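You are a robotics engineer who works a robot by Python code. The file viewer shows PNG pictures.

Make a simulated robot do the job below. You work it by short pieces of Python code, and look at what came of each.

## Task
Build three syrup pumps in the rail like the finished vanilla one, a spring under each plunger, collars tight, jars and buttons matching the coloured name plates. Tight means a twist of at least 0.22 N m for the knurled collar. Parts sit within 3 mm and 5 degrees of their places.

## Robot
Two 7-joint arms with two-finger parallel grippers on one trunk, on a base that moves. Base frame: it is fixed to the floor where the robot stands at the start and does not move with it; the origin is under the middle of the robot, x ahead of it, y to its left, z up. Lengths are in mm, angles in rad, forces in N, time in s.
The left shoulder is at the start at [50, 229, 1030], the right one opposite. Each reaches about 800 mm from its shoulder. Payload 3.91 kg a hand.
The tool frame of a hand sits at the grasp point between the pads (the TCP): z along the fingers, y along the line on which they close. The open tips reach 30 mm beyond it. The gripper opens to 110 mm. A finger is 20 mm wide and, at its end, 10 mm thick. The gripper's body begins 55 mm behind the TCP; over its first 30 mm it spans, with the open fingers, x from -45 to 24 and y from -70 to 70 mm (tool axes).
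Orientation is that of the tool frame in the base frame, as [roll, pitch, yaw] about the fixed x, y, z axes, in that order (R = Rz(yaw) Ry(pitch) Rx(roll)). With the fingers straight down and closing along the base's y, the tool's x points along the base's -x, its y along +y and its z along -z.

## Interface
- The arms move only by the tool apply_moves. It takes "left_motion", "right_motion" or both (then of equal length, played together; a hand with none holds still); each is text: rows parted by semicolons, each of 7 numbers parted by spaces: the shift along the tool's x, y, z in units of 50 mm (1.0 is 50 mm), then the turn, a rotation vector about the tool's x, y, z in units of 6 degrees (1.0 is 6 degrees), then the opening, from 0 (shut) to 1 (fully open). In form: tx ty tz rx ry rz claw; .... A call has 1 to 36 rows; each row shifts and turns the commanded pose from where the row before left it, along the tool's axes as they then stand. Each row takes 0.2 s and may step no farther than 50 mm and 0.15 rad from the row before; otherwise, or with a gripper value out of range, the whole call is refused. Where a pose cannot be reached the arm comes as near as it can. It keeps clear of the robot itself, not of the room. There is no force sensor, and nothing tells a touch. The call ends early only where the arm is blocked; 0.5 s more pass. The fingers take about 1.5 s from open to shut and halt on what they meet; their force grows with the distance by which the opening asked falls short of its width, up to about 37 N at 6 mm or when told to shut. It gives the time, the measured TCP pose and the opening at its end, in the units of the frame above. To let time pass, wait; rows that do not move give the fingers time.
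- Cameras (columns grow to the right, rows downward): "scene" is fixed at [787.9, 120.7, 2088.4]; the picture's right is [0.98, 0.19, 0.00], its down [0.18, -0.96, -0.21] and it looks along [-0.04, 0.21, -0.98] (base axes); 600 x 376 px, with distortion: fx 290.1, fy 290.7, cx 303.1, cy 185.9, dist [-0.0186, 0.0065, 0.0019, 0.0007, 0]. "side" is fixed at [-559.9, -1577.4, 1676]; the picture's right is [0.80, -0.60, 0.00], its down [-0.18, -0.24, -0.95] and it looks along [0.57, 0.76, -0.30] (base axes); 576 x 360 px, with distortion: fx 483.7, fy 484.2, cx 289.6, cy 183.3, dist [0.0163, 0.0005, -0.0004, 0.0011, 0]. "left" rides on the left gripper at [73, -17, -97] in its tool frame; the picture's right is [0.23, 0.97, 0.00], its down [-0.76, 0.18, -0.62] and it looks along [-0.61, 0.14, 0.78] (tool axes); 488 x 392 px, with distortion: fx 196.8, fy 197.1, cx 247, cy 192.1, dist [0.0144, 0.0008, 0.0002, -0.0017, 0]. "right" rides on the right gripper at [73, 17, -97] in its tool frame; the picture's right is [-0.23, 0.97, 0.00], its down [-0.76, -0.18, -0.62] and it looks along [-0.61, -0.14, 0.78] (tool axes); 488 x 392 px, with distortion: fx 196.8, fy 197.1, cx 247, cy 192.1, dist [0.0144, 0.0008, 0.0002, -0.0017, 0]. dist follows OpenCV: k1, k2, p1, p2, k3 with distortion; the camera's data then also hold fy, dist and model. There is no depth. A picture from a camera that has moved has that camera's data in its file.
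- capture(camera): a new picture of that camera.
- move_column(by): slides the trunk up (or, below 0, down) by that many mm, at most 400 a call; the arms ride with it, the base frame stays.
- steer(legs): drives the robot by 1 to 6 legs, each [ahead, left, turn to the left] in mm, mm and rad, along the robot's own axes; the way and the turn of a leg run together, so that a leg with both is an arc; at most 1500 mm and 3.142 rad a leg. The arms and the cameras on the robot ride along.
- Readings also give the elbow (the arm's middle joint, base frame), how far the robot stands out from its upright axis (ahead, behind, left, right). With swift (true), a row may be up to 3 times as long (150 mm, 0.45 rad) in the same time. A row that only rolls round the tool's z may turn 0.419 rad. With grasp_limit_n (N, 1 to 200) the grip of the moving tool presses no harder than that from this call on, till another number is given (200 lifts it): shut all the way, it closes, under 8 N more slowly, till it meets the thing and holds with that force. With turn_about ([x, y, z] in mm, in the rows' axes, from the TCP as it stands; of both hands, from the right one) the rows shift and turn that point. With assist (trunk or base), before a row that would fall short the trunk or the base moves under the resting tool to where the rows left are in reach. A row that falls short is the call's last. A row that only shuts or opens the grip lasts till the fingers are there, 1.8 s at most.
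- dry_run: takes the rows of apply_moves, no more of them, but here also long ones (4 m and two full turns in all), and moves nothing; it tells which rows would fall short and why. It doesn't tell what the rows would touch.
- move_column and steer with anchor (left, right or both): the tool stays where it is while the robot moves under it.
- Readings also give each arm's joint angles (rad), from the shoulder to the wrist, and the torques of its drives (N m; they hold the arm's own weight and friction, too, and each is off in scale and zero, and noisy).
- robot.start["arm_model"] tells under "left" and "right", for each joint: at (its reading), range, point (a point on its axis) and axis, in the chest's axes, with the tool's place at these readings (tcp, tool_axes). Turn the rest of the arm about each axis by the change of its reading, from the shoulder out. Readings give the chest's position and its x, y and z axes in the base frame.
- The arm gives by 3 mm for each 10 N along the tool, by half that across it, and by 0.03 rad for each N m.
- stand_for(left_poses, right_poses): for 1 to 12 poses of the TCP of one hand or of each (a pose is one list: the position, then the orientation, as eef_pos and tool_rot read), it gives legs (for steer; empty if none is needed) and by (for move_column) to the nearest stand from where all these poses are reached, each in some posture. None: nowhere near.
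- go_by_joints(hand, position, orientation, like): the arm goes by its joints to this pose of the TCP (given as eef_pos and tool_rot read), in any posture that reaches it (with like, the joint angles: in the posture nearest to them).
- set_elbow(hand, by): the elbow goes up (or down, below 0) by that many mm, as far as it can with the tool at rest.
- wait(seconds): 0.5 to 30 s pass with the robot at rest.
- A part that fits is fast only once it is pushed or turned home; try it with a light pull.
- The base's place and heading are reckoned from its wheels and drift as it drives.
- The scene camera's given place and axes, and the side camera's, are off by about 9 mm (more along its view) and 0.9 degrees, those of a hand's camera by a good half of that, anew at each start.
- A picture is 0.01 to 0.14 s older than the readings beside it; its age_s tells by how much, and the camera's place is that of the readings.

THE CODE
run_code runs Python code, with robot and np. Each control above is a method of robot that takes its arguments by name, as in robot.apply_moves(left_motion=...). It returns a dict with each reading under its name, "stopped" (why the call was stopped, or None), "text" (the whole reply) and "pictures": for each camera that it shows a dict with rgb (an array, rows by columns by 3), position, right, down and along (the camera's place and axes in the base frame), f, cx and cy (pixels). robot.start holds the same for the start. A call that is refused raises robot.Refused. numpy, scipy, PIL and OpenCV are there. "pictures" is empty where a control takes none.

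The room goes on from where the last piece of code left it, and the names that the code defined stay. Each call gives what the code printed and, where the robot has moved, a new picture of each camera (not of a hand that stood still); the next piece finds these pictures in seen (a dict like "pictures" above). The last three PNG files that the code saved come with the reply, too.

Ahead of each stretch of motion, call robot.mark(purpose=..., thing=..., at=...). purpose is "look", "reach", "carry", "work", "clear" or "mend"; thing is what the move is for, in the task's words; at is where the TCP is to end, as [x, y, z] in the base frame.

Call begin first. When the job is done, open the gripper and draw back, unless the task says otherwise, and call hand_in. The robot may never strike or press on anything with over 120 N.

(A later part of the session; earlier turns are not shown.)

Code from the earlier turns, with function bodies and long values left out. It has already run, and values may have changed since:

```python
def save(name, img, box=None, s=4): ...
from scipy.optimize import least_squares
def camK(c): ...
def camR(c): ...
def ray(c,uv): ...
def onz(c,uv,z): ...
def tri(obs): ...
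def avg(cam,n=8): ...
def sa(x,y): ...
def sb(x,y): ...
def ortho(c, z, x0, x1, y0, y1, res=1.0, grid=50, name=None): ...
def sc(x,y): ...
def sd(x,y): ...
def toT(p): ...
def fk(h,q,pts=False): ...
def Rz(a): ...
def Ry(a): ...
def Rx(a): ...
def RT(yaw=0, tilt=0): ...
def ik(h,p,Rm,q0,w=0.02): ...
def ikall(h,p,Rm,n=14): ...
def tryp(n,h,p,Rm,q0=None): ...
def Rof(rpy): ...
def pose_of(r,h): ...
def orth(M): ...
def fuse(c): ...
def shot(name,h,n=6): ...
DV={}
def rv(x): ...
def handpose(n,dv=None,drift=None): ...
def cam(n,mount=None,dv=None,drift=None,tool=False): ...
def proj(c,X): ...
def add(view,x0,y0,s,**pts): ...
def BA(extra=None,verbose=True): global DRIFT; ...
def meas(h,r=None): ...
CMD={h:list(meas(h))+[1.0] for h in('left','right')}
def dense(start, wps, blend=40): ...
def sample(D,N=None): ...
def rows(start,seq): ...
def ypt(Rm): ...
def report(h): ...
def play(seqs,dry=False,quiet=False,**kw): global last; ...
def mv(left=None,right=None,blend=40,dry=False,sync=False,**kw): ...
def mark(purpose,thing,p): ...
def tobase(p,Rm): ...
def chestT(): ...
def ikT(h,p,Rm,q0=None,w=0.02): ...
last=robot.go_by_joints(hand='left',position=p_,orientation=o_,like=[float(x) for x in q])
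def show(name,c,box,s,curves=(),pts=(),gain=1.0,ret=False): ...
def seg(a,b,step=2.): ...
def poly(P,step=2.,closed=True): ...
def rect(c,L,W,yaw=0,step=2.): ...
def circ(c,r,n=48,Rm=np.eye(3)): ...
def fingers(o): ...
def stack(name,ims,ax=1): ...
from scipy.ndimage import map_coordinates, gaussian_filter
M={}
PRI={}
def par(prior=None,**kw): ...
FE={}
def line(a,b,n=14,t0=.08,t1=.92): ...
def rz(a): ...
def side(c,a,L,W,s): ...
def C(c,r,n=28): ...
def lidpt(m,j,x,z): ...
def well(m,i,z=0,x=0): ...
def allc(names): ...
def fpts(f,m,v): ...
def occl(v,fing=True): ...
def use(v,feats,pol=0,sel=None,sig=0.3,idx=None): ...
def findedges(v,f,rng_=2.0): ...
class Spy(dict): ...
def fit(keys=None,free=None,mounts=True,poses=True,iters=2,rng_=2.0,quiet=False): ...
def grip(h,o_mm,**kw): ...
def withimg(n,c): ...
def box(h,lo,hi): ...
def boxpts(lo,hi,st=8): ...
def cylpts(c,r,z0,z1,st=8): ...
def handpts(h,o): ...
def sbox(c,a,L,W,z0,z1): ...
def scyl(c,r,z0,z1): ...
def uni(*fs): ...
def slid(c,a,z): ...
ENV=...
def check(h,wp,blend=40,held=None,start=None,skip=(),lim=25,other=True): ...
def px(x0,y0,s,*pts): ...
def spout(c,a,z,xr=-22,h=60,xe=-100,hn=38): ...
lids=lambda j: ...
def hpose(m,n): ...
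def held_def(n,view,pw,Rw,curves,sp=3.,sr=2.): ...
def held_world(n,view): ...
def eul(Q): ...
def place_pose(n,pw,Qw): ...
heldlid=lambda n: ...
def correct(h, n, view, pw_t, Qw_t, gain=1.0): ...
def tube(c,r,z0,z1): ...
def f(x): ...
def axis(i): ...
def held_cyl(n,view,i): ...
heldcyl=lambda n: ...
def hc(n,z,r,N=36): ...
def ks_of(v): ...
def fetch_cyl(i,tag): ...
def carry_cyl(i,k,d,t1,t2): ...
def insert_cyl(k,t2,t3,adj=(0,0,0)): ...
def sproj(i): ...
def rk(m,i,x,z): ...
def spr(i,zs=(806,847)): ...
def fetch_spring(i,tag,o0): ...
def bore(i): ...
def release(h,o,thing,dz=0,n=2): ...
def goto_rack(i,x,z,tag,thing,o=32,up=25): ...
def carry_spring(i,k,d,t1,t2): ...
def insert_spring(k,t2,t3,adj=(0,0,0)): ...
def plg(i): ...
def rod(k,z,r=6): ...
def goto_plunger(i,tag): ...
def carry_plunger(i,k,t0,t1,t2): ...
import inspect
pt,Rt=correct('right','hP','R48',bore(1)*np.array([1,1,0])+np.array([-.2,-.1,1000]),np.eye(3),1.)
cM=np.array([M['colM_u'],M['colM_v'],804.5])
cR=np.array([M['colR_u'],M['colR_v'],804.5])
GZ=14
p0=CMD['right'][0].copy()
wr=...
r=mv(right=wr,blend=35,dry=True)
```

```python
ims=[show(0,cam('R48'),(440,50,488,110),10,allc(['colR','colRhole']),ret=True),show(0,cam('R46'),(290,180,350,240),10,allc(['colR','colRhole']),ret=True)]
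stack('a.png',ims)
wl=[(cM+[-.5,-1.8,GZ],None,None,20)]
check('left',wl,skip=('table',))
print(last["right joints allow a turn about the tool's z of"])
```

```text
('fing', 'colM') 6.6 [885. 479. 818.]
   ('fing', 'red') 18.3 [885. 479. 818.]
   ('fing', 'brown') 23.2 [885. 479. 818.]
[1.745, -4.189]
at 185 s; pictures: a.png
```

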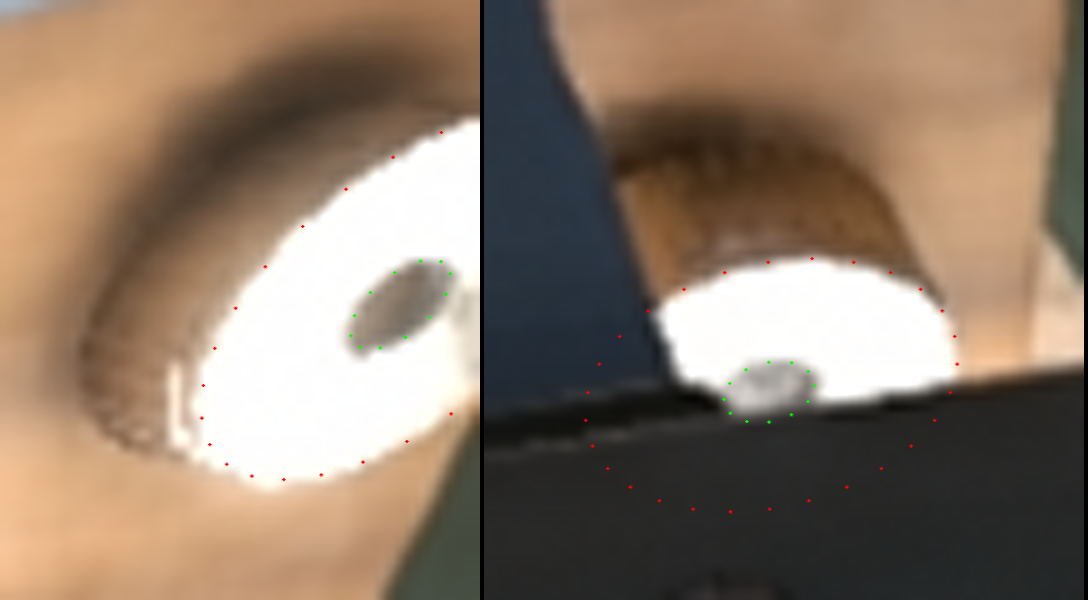

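```python
mark('reach','collar',cR+[0,0,GZ])
mv(left=wl,right=wr,blend=35)
shot('L30','left');shot('R50','right')
ims=[show(0,cam('L30'),(180,110,320,240),6,allc(['colM','colMhole']),ret=True),show(0,cam('R50'),(180,110,320,240),6,allc(['colR','colRhole']),ret=True)]
stack('a.png',ims)
```

```text
t 189.4 18 rows
left at [884.8 480.4 819.9] yaw/tilt/roll [ 0.01 -0.06  0.38] err [0.1 1.6 1.4] [7. 1. 0.] open 66.2 q [1.236, 0.803, -1.613, 1.466, 1.358, -1.271, 0.682] tq [12.78, 1.54, 5.83, 1.22, 0.09, -0.06, 0.05] elbow [ 652.  642. 1104.]
right at [ 714.8 -322.8  818.8] yaw/tilt/roll [-89.96  -0.17   0.03] err [ 1.3 -0.9  0.3] [ 3. -1.  1.] open 67.3 q [1.639, 1.602, -2.197, 1.696, -1.648, 1.018, -1.438] tq [5.21, -1.45, 6.71, 0.73, -0.03, -0.17, -0.2] elbow [ 460. -339. 1166.]
at 189 s; pictures: scene, right, left, side, a.png
```

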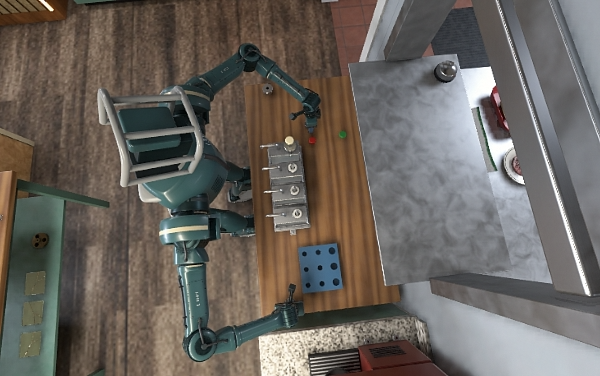

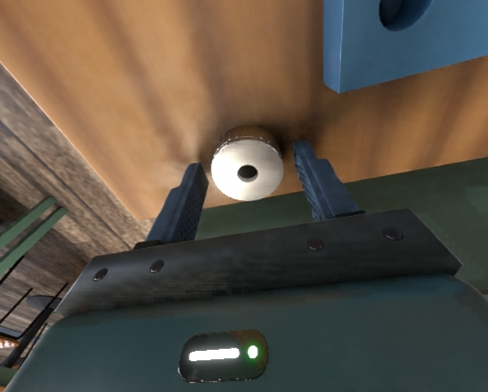

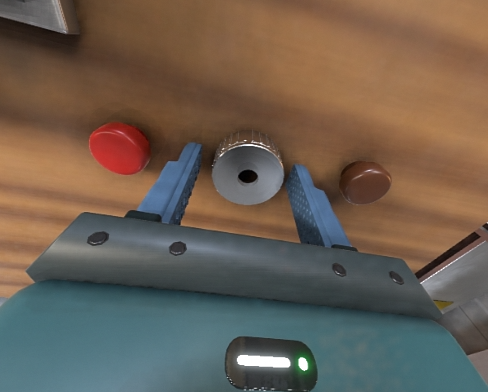

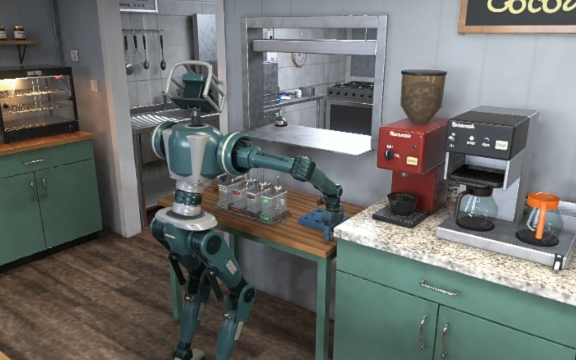

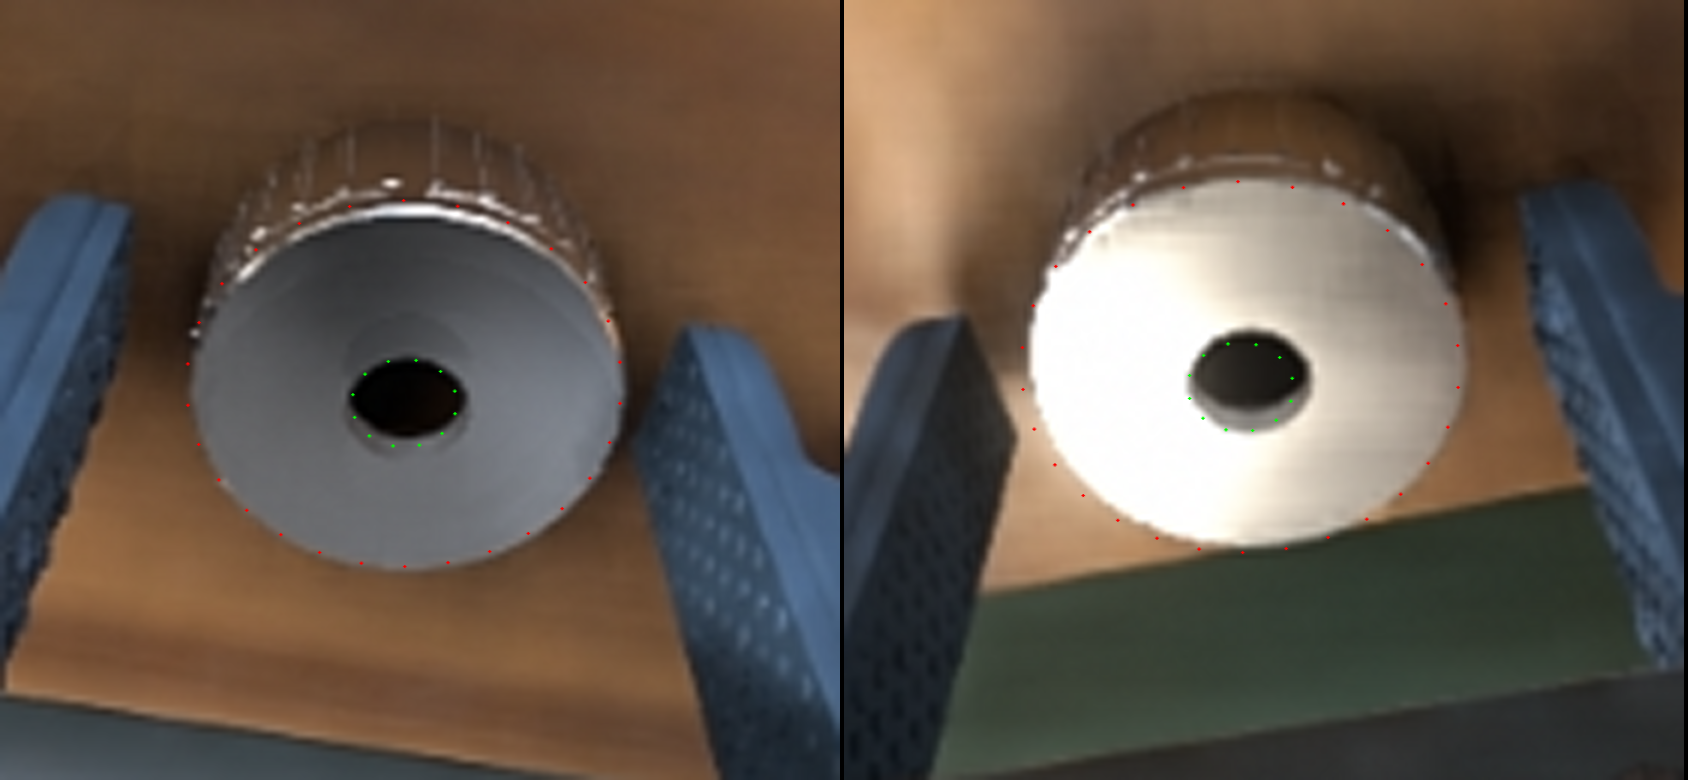

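```python
print(M['Ch'],M['CR'],PRI.get('Ch'),PRI.get('CR'),PRI.get('colR_u'))
def hit(c,uv,z):
    # back-project pixel to plane z
    from scipy.optimize import least_squares
    f=lambda x: proj(c,np.array([[x[0],x[1],z]]))[0]-uv
    return least_squares(f,[800,100]).x
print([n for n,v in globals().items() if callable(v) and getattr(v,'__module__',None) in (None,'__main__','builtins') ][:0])
fn=[n for n,v in globals().items() if type(v).__name__=='function']
print(fn)
```

```text
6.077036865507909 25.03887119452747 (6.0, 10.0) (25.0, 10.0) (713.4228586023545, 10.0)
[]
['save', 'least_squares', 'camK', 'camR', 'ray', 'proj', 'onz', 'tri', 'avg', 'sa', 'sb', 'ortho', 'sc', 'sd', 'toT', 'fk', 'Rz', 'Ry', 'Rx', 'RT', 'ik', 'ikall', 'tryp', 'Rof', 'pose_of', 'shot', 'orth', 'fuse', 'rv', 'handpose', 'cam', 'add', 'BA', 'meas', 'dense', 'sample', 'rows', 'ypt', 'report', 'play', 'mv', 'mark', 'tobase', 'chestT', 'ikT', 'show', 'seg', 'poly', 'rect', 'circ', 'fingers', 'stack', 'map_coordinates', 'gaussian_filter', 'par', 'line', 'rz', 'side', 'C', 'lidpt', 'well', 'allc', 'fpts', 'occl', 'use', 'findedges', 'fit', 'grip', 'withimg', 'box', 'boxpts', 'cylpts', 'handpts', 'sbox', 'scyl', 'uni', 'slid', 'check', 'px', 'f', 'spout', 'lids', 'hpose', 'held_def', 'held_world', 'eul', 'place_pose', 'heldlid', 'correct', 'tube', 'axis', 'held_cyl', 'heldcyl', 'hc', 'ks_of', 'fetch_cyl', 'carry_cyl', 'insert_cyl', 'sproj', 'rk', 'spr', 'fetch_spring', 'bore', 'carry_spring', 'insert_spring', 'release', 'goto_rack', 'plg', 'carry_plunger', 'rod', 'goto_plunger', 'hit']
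at 189 s; pictures: none, as the robot has not moved
```

```python
c=cam('L30',tool=True); print(c.keys()); print(c['position'] if 'position' in c else '')
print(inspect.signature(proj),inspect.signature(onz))
def gray(c):
    return gaussian_filter(np.asarray(c['rgb'],float),(0.6,0.6,0))
def cedges(c,ctr,r,angs,w=2.5,pol=0,Rm=np.eye(3)):
    # subpixel edge points along the projected circle's normals; pol=+1: brighter outside
    g=gray(c);out=[]
    for a in np.radians(angs):
        P=lambda a_,r_: np.asarray(ctr)+Rm@np.array([r_*np.cos(a_),r_*np.sin(a_),0])
        p,p1,p2=proj(c,np.array([P(a,r),P(a+.01,r),P(a,r+.5)]))
        t=(p1-p)/np.linalg.norm(p1-p);n=np.array([-t[1],t[0]])
        if n@(p2-p)<0:n=-n
        s=np.arange(-w-.5,w+.51,.1);pts=p+s[:,None]*n
        v=np.stack([map_coordinates(g[...,k],[pts[:,1],pts[:,0]],order=3,mode='nearest') for k in range(3)],1)
        d=np.gradient(v,axis=0)/.1
        e=np.linalg.norm(d,axis=1) if pol==0 else pol*d.sum(1)/1.73
        k=np.argmax(e[5:-5])+5
        if k in(5,len(s)-6) or e[k]<4: continue
        out.append((a,*pts[k],e[k]))
    return np.array(out)
def cres(c,ctr,r,E):
    P=onzz(c,E[:,1:3],ctr[2]);return np.linalg.norm(P[:,:2]-np.asarray(ctr)[:2],axis=1)-r
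def onzz(c,uv,z):
    return np.array([onz(c,p,z) for p in uv])
try: print(onz(c,np.array([247.,176.]),15.))
except Exception as e: print(e)
```

```text
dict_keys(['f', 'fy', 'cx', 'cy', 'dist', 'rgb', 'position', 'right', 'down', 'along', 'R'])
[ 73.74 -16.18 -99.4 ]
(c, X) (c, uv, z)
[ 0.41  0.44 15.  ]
at 189 s; pictures: none, as the robot has not moved
```

```python
def cfit(c,x0,rings,free_z=False,it=2,quiet=False):
    # rings: list of (dz,r,angs,pol,free_r); x0=(x,y,z) in the camera's frame
    x=np.array(x0,float);rs=[r[1] for r in rings]
    for i in range(it):
        Es=[cedges(c,x+[0,0,g[0]],rs[k],g[2],w=2.5 if i==0 else 1.5,pol=g[3]) for k,g in enumerate(rings)]
        def f(p):
            z=p[2] if free_z else x0[2];o=[]
            for k,g in enumerate(rings):
                if len(Es[k]): o.append(cres(c,[p[0],p[1],z+g[0]],p[3+k] if g[4] else g[1],Es[k]))
            return np.concatenate(o+[1e-3*(p[2:]-np.r_[x0[2],[g[1] for g in rings]])])
        s=least_squares(f,np.r_[x,rs],loss='soft_l1',f_scale=.15)
        x=np.array([s.x[0],s.x[1],s.x[2] if free_z else x0[2]]);rs=[s.x[3+k] if g[4] else g[1] for k,g in enumerate(rings)]
    if not quiet: print('ctr',x.round(2),'r',np.round(rs,2),'n',[len(e) for e in Es],'rms',np.sqrt(np.mean(s.fun**2)).round(2))
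    return x,rs
far=np.arange(60,301,8)  # tool +x (angle 0) is the camera side
allA=np.arange(0,360,12)
ims=[]
for v in ['L30','R50']:
    c=cam(v,tool=True);p,R=handpose(v)[:2]
    z=p[2]-804.55;print(v,p,z)
    x0=[0,0,z]
    x,rs=cfit(c,x0,[(0,25,far,0,True)])
    x2,rs2=cfit(c,x,[(0,7,np.arange(-100,101,10),1,True)])
    x3,rs3=cfit(c,x,[(0,25,far,0,True),(0,7,np.arange(-100,101,10),1,True)])
    ims.append(show(0,c,(200,120,300,220),8,[circ(x3,rs3[0]),circ(x3,rs3[1])],ret=True))
stack('a.png',ims)
```

```text
L30 [884.91 480.02 819.6 ] 15.046036167982152
ctr [-0.86  1.07 15.05] r [24.97] n [29] rms 0.21
ctr [-0.91  1.07 15.05] r [6.85] n [20] rms 0.25
ctr [-0.86  1.07 15.05] r [24.98  6.8 ] n [29, 20] rms 0.23
R50 [ 714.6  -322.82  818.56] 14.009111235244063
ctr [ 1.59 -0.03 14.01] r [24.81] n [31] rms 0.28
ctr [ 1.36  0.2  14.01] r [6.96] n [21] rms 0.07
ctr [ 1.5   0.07 14.01] r [24.79  6.9 ] n [31, 21] rms 0.24
at 189 s; pictures: a.png
```

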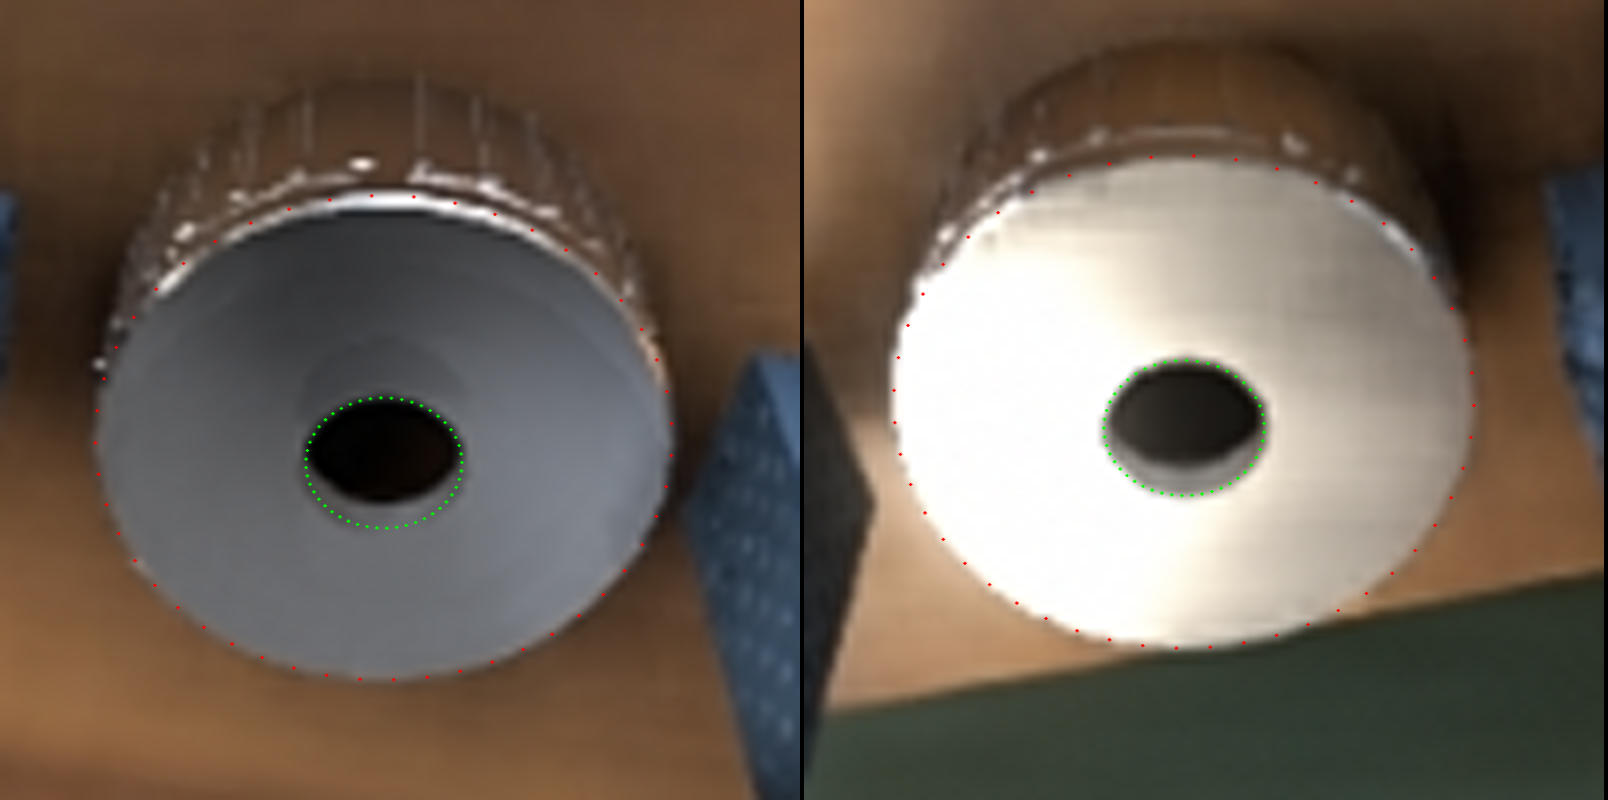

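```python
p,R,o=CMD['left']
p1=p+R@np.array([-.86,1.0,0])+np.array([0,0,-.8])
mark('reach','collar',p1)
play({'left':[(p1,R,56/110),(p1,R,0.)]},grasp_limit_n=14)
shot('L31','left')
c=cam('L31',tool=True);zL=handpose('L31')[0][2]-804.55
hole=np.arange(-100,101,10)
xL,rs=cfit(c,[0,0,zL],[(0,24.95,far,0,False),(0,6.9,hole,1,False)])
tgt=bore(3)*[1,1,0]+np.array([-.5,-2,0])
R3=RT(55)
wl=[(p1+[0,0,60],None,None,30),(np.array([880,400,990]),RT(15),None,48),(np.array([835,270,1052]),RT(40),None,45),(tgt+[0,0,1054],R3,None,35),(tgt+[0,0,1015],None,None,14)]
colpts=cylpts((0,0),25,zL,zL+27)
check('left',wl,blend=20,held=colpts,skip=('colM','table'))
mv(left=wl,blend=20,dry=True)
print(ikT('left',tgt+[0,0,1015],R3,np.array(last['left_joint angles'])))
```

```text
t 191.3 2 rows
left at [886.8 481.3 817.1] yaw/tilt/roll [0.06 0.06 0.38] err [ 1.2  1.5 -0.6] [ 7. -1.  1.] open 48.1 q [1.234, 0.801, -1.611, 1.457, 1.358, -1.269, 0.677] tq [12.69, 2.01, 5.84, 1.47, 0.09, -0.01, 0.04] elbow [ 653.  643. 1099.]
ctr [ 0.8  -0.03 13.39] r [24.95  6.9 ] n [27, 20] rms 0.28
   ('fing', 'l3') 15.0 [ 781.  228. 1015.]
   ('held', 'r3') 17.0 [ 781.  228. 1031.]
   ('fing', 'r3') 17.3 [ 781.  228. 1021.]
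   ('fing', 'van') 20.8 [ 844.  296. 1039.]
   ('held', 'l3') 20.9 [ 781.  228. 1021.]
15 rows: every row is in reach
(array([ 1.6 ,  0.35, -1.52,  1.85,  1.61, -1.62,  2.44]), np.float64(0.03010946328440452), np.float64(0.012276428637644167), array([ 734.64,  524.31, 1187.94]))
at 191 s; pictures: scene, left, side
```

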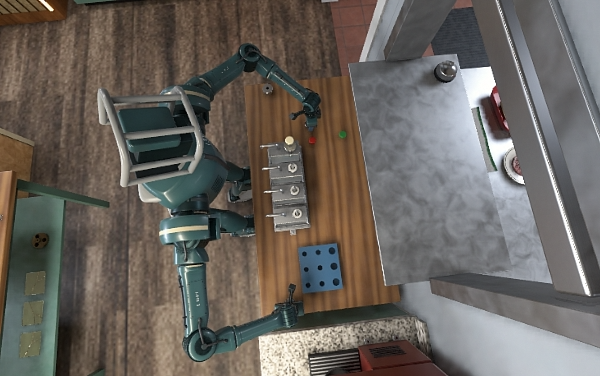

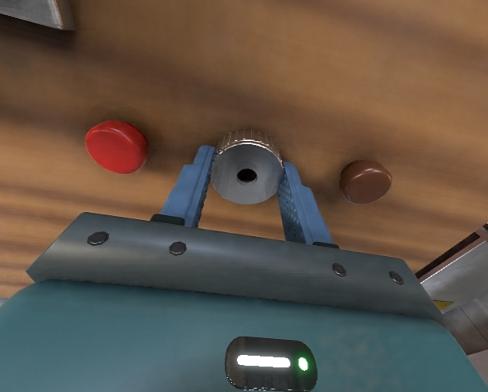

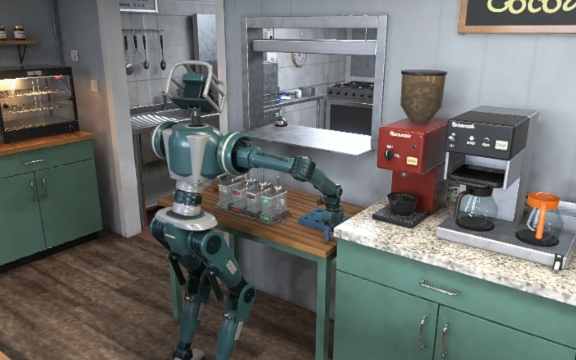

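```python
R3=RT(60)
wl=[(p1+[0,0,60],None,None,30),(np.array([880,400,990]),RT(17),None,48),(np.array([835,270,1052]),RT(42),None,45),(tgt+[0,0,1054],R3,None,35),(tgt+[0,0,1015],None,None,14)]
mark('carry','collar',tgt+[0,0,1015])
mv(left=wl,blend=20)
ENV.pop('colM',None)
shot('L32','left')
c=cam('L32',tool=True)
xL2,rs=cfit(c,xL,[(0,24.95,far,0,False)])
cw=cam('L32')
show('a.png',cw,(120,20,380,240),5,allc(['c3top','c3hole','k3F','k3L','k3R','k3B','c2top','vcol','vbtn'])+[circ(bore(3)*[1,1,0]+np.array([0,0,992]),4.7),circ(bore(2)*[1,1,0]+np.array([0,0,992]),4.7)])
```

```text
t 195.3 15 rows
left at [ 781.6  228.4 1015.8] yaw/tilt/roll [60.22 -0.06  0.15] err [0.6 0.6 0.8] [0. 3. 4.] open 47.5 q [1.569, 0.356, -1.487, 1.85, 1.593, -1.651, 2.525] tq [12.38, -0.25, 6.47, 0.46, -0.01, 0.01, 0.04] elbow [ 733.  526. 1178.]
ctr [ 1.33 -0.29 13.39] r [24.95] n [25] rms 0.38
at 195 s; pictures: scene, left, side, a.png
```

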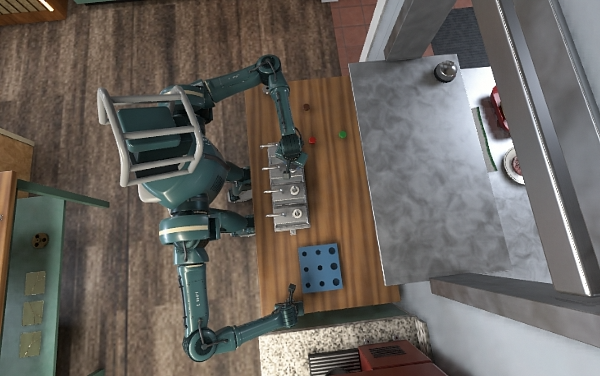

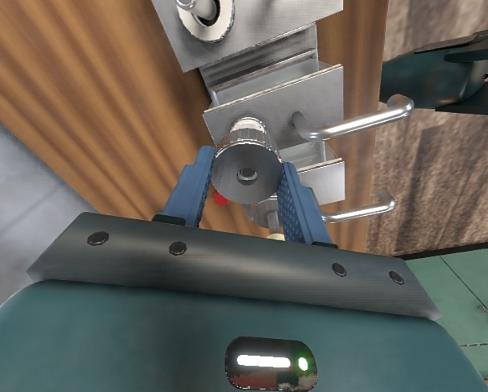

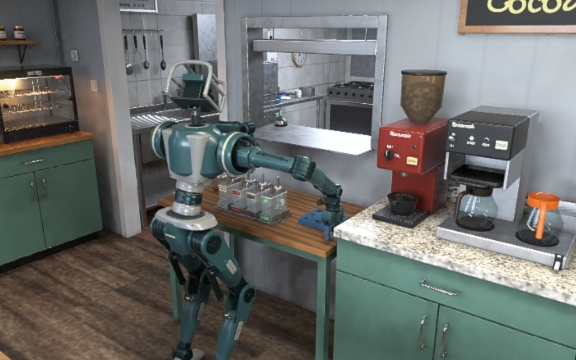

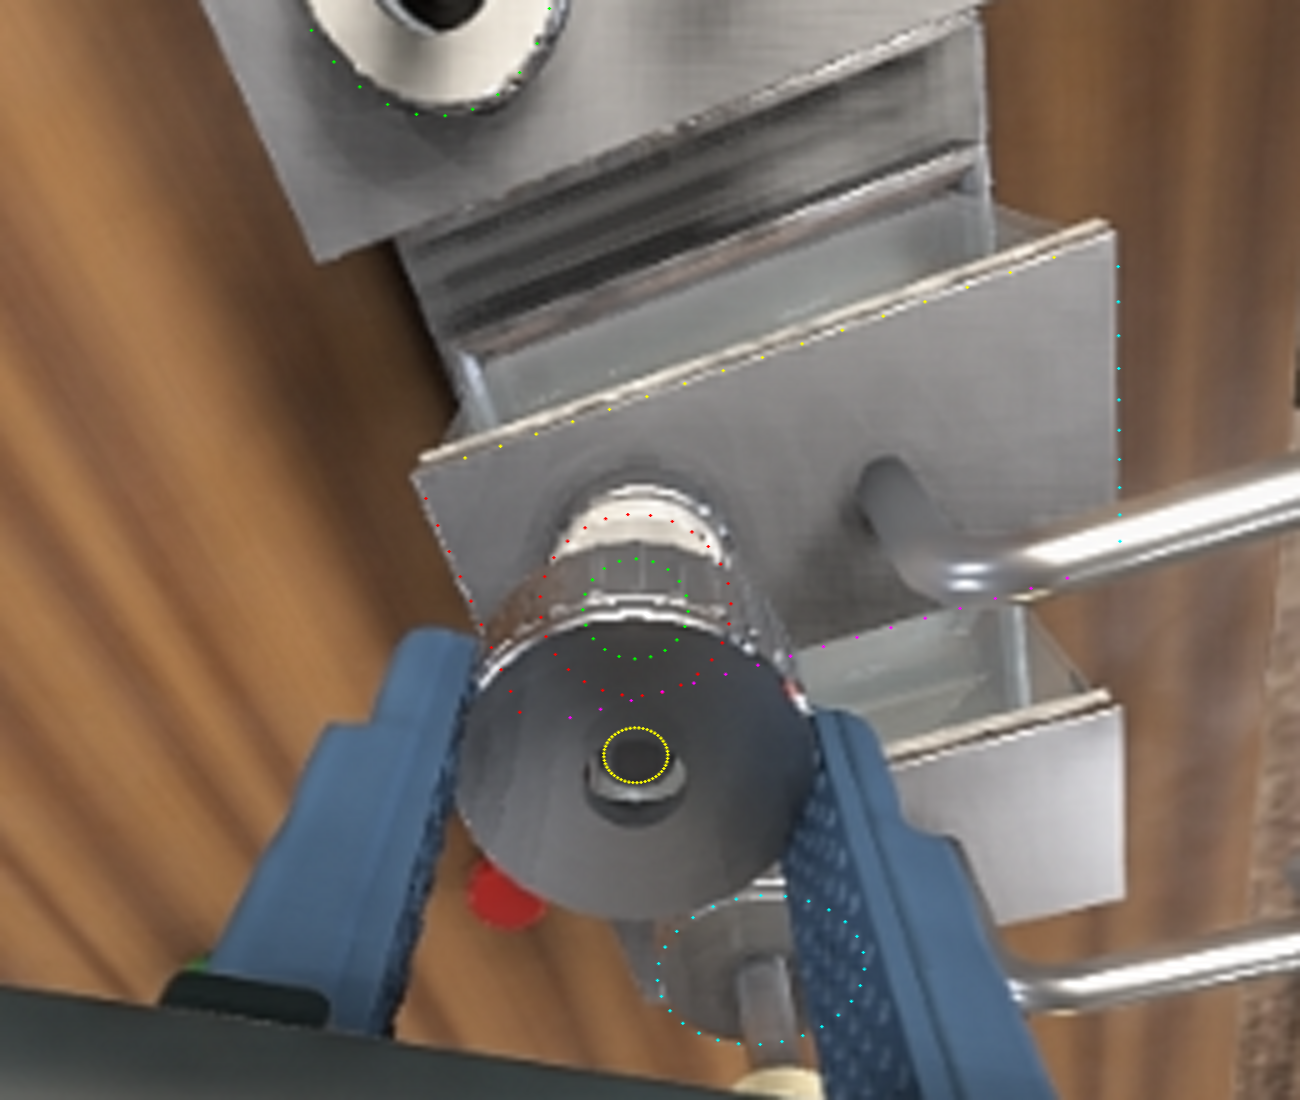

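```python
use('L32','k3F k3B k2B k2L',0,sig=.4)
use('L32','k3L',0,sig=.4,idx=[0,1,2,3,4,5])
use('L32','k3R',0,sig=.6)
fit(keys=ks_of('L32'),free=[],mounts=False,poses=True)
print(DV['L32'].round(2))
p,R=handpose('L32')[:2]
print('hand',p,ypt(R),'collar',p+R@xL2,'bore',bore(3))
c=cam('L32',tool=True);cw=cam('L32')
rt=R.T@(bore(3)*[1,1,0]+np.array([0,0,992])-p);print('rod top in tool',rt)
ims=[show(0,c,(228,155,268,195),20,[circ(xL2,6.9),circ(xL2+[0,0,3.6],6.9),circ(rt,4.7),circ(rt+[0,0,1.5],6)],ret=True,gain=1.6),
 show(0,cw,(160,0,360,200),4,allc(['c3top','k3F','k3L','k3R','k3B','k2B','k2L','c2top','k3neck']),ret=True)]
stack('a.png',ims)
```

```text
L32:k3F 8 0.00/0.09 | L32:k3B 5 -0.75/0.03 | L32:k2B 8 0.12/0.06 | L32:k2L 15 0.37/0.16 | L32:k3L 5 -0.04/0.07 | L32:k3R 12 -0.77/0.19
[-0.42  0.88 -0.04  0.46  0.29  0.18]
hand [ 781.02  229.57 1016.1 ] [60.18 -0.02  0.13] collar [ 780.58  228.28 1002.71] bore [781.43 229.77 940.57]
rod top in tool [-0.38 -0.32 24.1 ]
at 195 s; pictures: a.png
```

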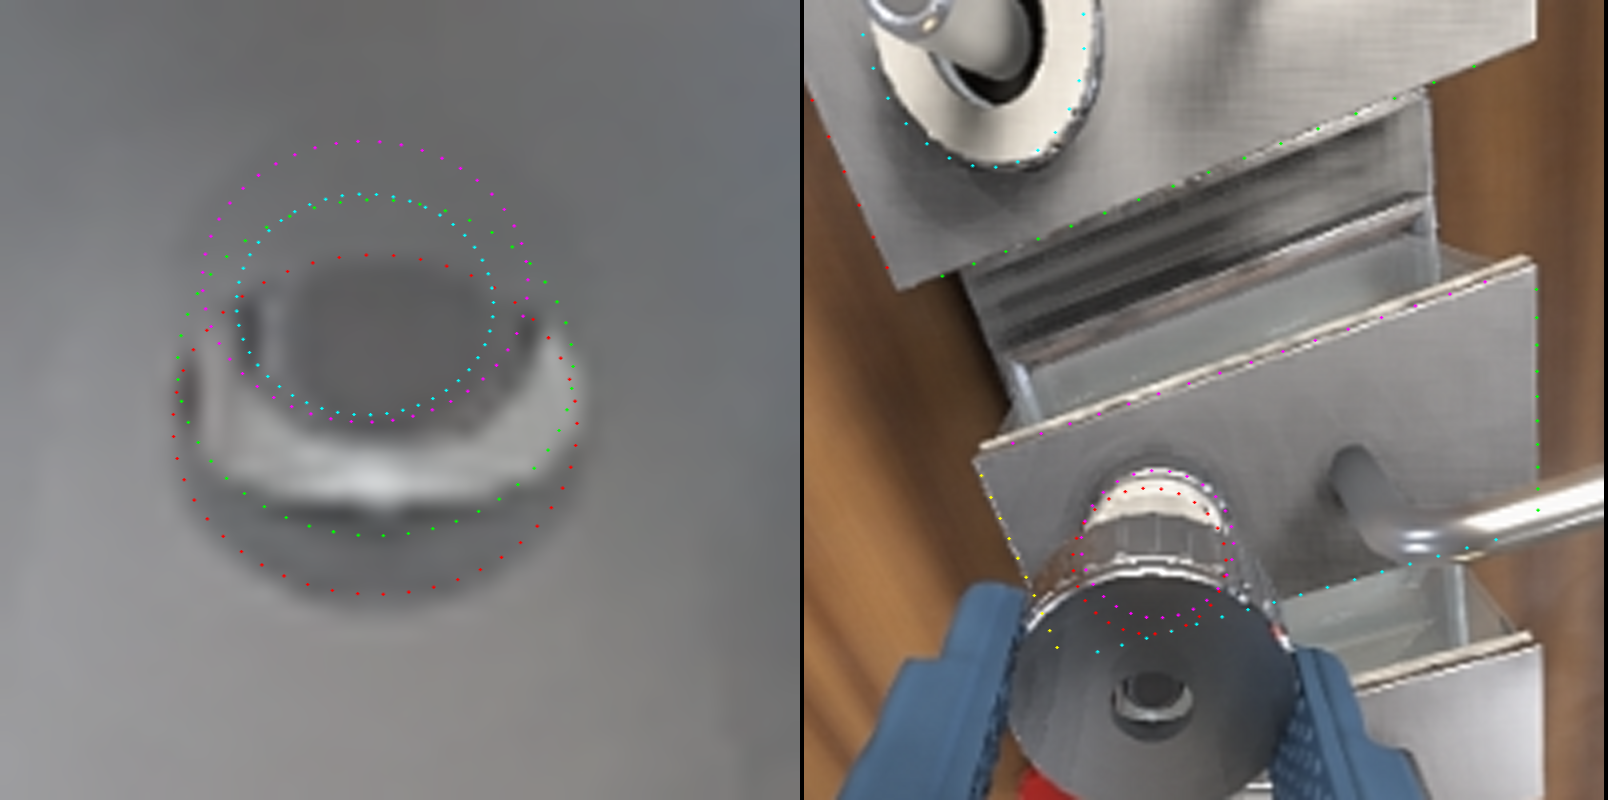

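```python
xL=np.array([.75,-.1,13.4])
pc,Rc,o=CMD['left']
p2=pc+Rc@np.array([-1.1,-.1,0])
mark('carry','collar',p2+[0,0,-33])
mv(left=[(p2+[0,0,-3],None,None,3),(p2+[0,0,-14],None,None,6),(p2+[0,0,-32],None,None,10)],blend=1)
shot('L33','left')
use('L33','k3F k3B k2B k2L',0,sig=.4)
use('L33','k3L',0,sig=.4,idx=[0,1,2,3])
fit(keys=ks_of('L33'),free=[],mounts=False,poses=True)
p,R=handpose('L33')[:2]
print('hand',p,ypt(R),'collar',p+R@xL,'bore',bore(3),'axis',axis(3))
c=cam('L33',tool=True);cw=cam('L33')
rt=R.T@(bore(3)*[1,1,0]+np.array([0,0,992])-p);print('rod top in tool',rt)
ims=[show(0,c,(205,120,290,230),8,[circ(xL,6.9),circ(xL,25),circ(xL+[0,0,27],25),circ(rt,4.7)],ret=True,gain=1.3),
 show(0,cw,(160,0,380,220),4,allc(['c3top','k3F','k3L','k3R','k3B','k2B','k2L','c2top','k3neck']),ret=True)]
stack('a.png',ims)
```

```text
t 197.0 7 rows
left at [782.7 230.8 982.1] yaw/tilt/roll [60.22 -0.06  0.21] err [ 1.2  2.2 -0.9] [1. 4. 4.] open 47.5 q [1.511, 0.36, -1.531, 1.852, 1.525, -1.607, 2.522] tq [12.59, 0.28, 6.71, 0.81, 0.03, 0.01, 0.05] elbow [ 734.  525. 1162.]

L33:k3F 9 0.02/0.14 | L33:k3B 2 -0.90/0.03 | L33:k2B 7 0.05/0.02 | L33:k2L 16 0.17/0.33 | L33:k3L 2 0.30/0.85
hand [781.48 230.44 983.11] [60.22 -0.02  0.2 ] collar [781.15 229.76 969.71] bore [781.43 229.77 940.57] axis [779.7  230.69 929.7 ]
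rod top in tool [ 0.61 -0.27 -8.89]
at 197 s; pictures: scene, left, side, a.png
```

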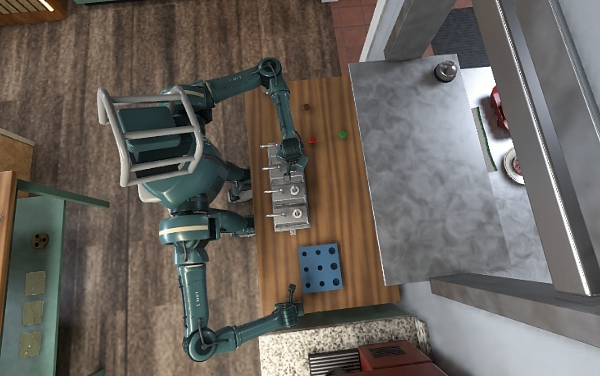

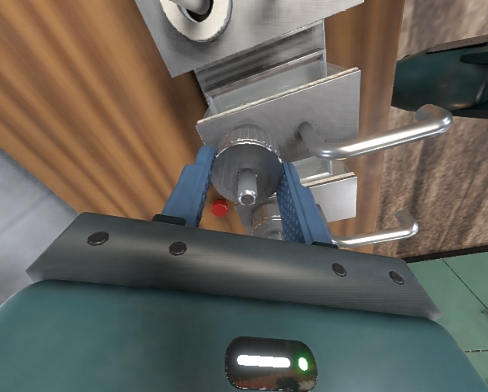

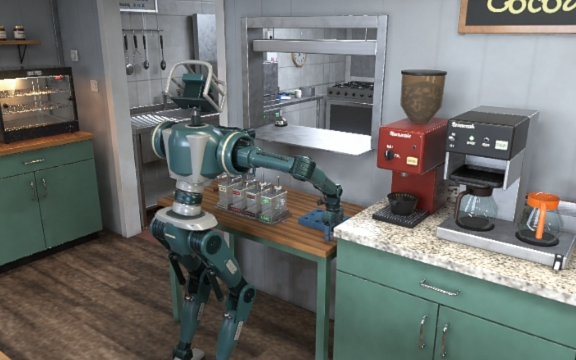

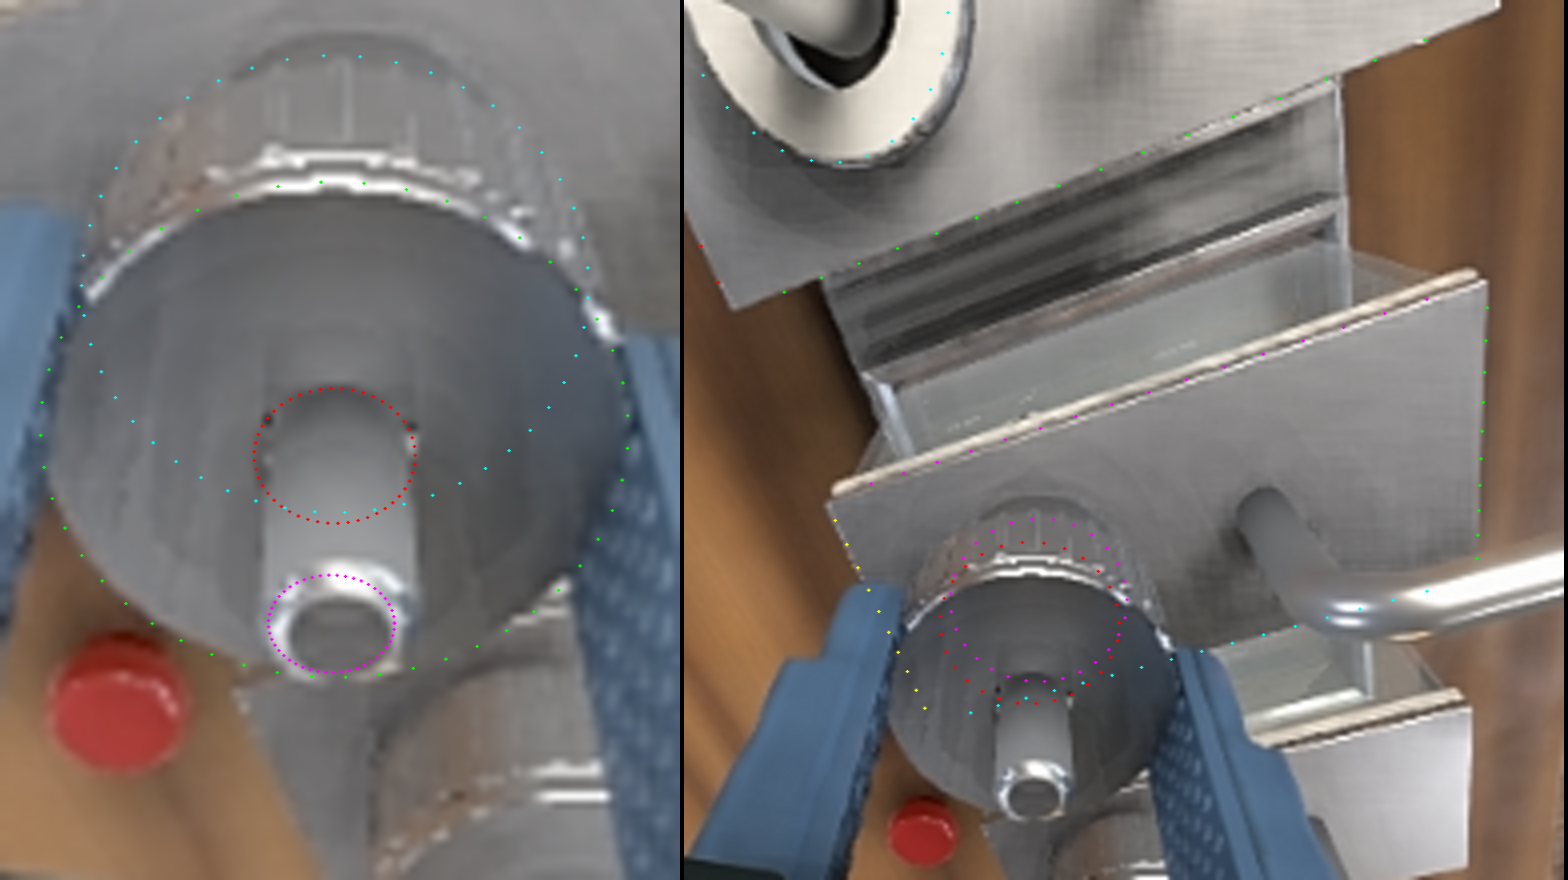

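```python
def state(h,tag,k,x0):
    shot(tag,h)
    p,R=handpose(tag)[:2]
    c=cam(tag,tool=True)
    x,rs=cfit(c,x0,[(0,24.95,np.r_[np.arange(96,265,6)],0,False)],quiet=True)
    print(tag,'hand',p.round(1),'cmd',CMD[h][0].round(1),'collar in hand',x.round(2),'top z',(p+R@x0)[2].round(1),'tq',np.round(last[h+'_joint torques'],2))
    return c
pc=CMD['left'][0].copy()
p3=pc+np.array([-.45,.35,-15.5])
mark('carry','collar',p3)
mv(left=[(p3,None,None,4)],blend=1)
c=state('left','L34',3,xL)
p,R=handpose('L34')[:2]
rt=R.T@(bore(3)*[1,1,0]+np.array([0,0,992])-p)
show('a.png',c,(180,100,320,250),6,[circ(xL,6.9),circ(xL,25),circ(xL+[0,0,27],25),circ(rt,4.7)],gain=1.3)
```

```text
t 198.4 6 rows
left at [782.7 229.7 969.4] yaw/tilt/roll [60.22 -0.06  0.15] err [1.6 0.7 1.9] [0. 3. 4.] open 47.5 q [1.487, 0.36, -1.548, 1.85, 1.496, -1.587, 2.52] tq [11.05, -0.48, 5.73, 0.38, 0.05, 0.09, 0.0] elbow [ 733.  524. 1155.]
L34 hand [782.8 229.6 968.7] cmd [781.1 229.  967.5] collar in hand [ 1.45 -0.15 13.4 ] top z 955.3 tq [11.05 -0.48  5.73  0.38  0.05  0.09  0.  ]
at 198 s; pictures: scene, left, side, a.png
```

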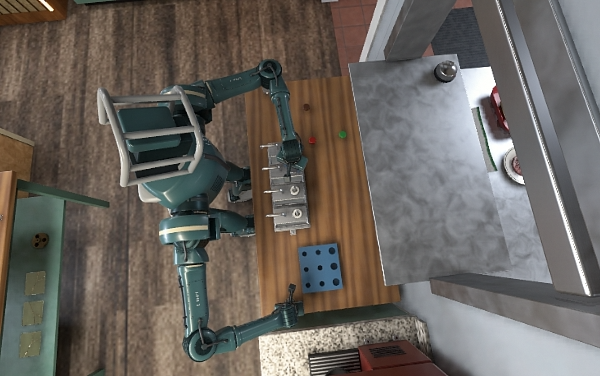

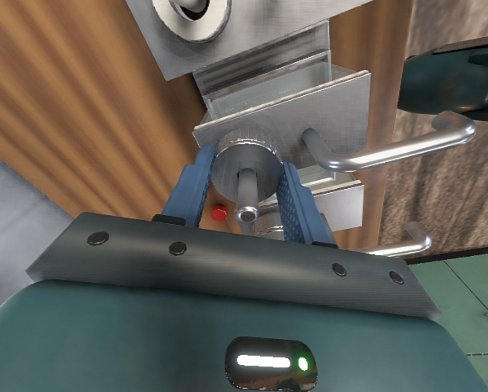

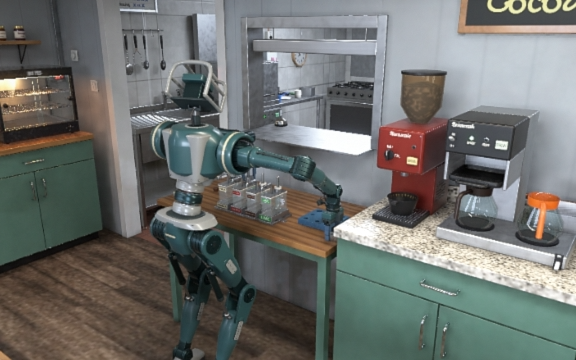

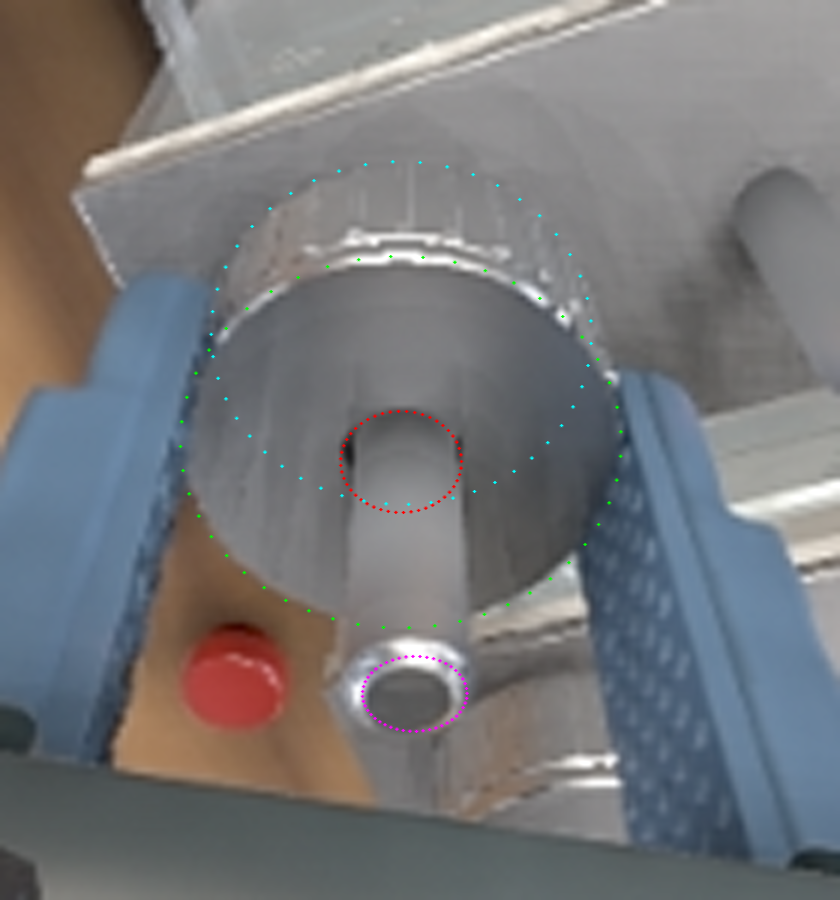

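```python
def helix(h,xy,ang,dz,dxy=(0,0),step=.146):
    # turn clockwise (seen from above) by ang deg about the collar axis at tool xy, sinking dz
    p,R,o=CMD[h];a0=p+R@np.array([xy[0],xy[1],0])
    n=int(np.ceil(abs(np.radians(ang))/step));seq=[]
    for i in range(1,n+1):
        Ri=Rz(-np.radians(ang)*i/n)@R
        s=min(1,i/3)
        seq.append((a0+np.array([dxy[0]*s,dxy[1]*s,-dz*i/n])-Ri@np.array([xy[0],xy[1],0]),Ri,o))
    return seq
print(Rz(.1).round(3))
seq=helix('left',(1.,-.1),120,1.5,dxy=(-.5,.3))
print(ypt(seq[-1][1]))
mark('work','collar',seq[-1][0])
play({'left':seq})
c=state('left','L35',3,xL)
p,R=handpose('L35')[:2]
rt=R.T@(bore(3)*[1,1,0]+np.array([0,0,992])-p)
show('a.png',c,(180,100,320,250),6,[circ(xL,6.9),circ(xL,25),circ(xL+[0,0,27],25),circ(rt,4.7)],gain=1.3)
```

```text
[[ 1. -0.  0.]
 [ 0.  1.  0.]
 [ 0.  0.  1.]]
[57.91 -0.    0.  ]
t 201.5 15 rows
left at [780.7 231.1 965.7] yaw/tilt/roll [58.1  -0.06  0.21] err [ 0.1  1.8 -0.3] [1. 4. 3.] open 47.5 q [1.482, 0.365, -1.552, 1.854, 1.491, -1.585, 2.485] tq [12.62, -0.07, 6.5, 0.93, 0.08, -0.05, 0.02] elbow [ 732.  525. 1153.]
L35 hand [781.  231.4 966.4] cmd [780.7 229.3 966. ] collar in hand [ 1.42 -0.13 13.4 ] top z 953.0 tq [12.62 -0.07  6.5   0.93  0.08 -0.05  0.02]
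at 202 s; pictures: scene, side, a.png
```

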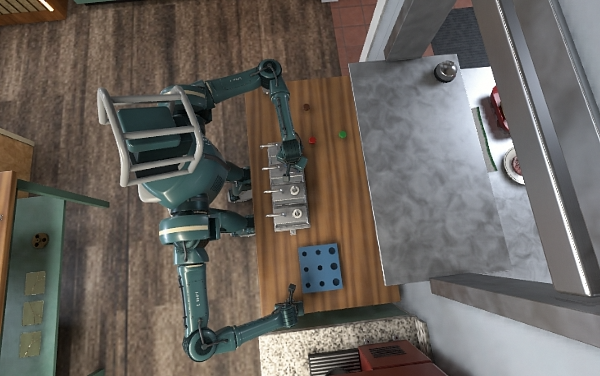

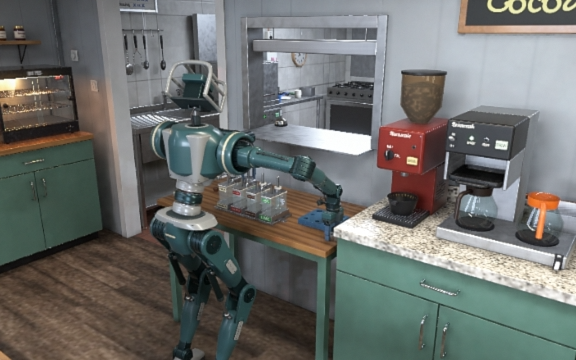

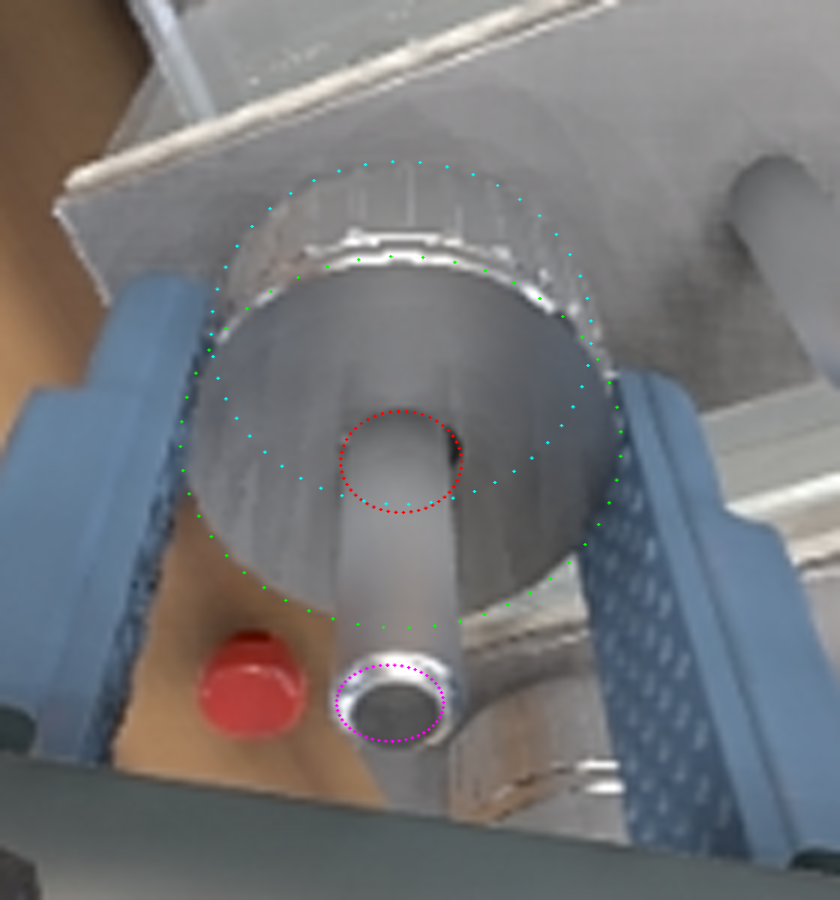

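```python
def helix(h,xy,ang,dz,dxy=(0,0),step=8.4):
    p,R,o=CMD[h];a0=p+R@np.array([xy[0],xy[1],0])
    n=int(np.ceil(abs(ang)/step));seq=[]
    for i in range(1,n+1):
        Ri=Rz(-ang*i/n)@R
        s=min(1,i/3)
        seq.append((a0+np.array([dxy[0]*s,dxy[1]*s,-dz*i/n])-Ri@np.array([xy[0],xy[1],0]),Ri,o))
    return seq
def look(h,tag,k,x0):
    c=state(h,tag,k,x0)
    p,R=handpose(tag)[:2]
    rt=R.T@(bore(k)*[1,1,0]+np.array([0,0,992])-p)
    show('a.png',c,(180,100,320,250),6,[circ(x0,6.9),circ(x0,25),circ(x0+[0,0,27],25),circ(rt,4.7)],gain=1.3 if h=='left' else 1)
p3=CMD['left'][0]+np.array([.25,-.15,-4.])
mark('carry','collar',p3)
mv(left=[(p3,None,None,2.1)],blend=1)
look('left','L36',3,xL)
```

```text
t 202.7 4 rows
left at [781.4 231.1 962.8] yaw/tilt/roll [57.64 -0.06  0.02] err [0.4 1.9 0.8] [-1.  1. -5.] open 47.5 q [1.475, 0.367, -1.555, 1.855, 1.482, -1.578, 2.478] tq [11.63, -0.53, 5.83, 0.71, 0.04, 0.1, 0.09] elbow [ 732.  528. 1152.]
L36 hand [781.6 231.8 962.9] cmd [780.9 229.2 962. ] collar in hand [ 1.34 -0.21 13.4 ] top z 949.5 tq [11.63 -0.53  5.83  0.71  0.04  0.1   0.09]
at 203 s; pictures: scene, left, side, a.png
```

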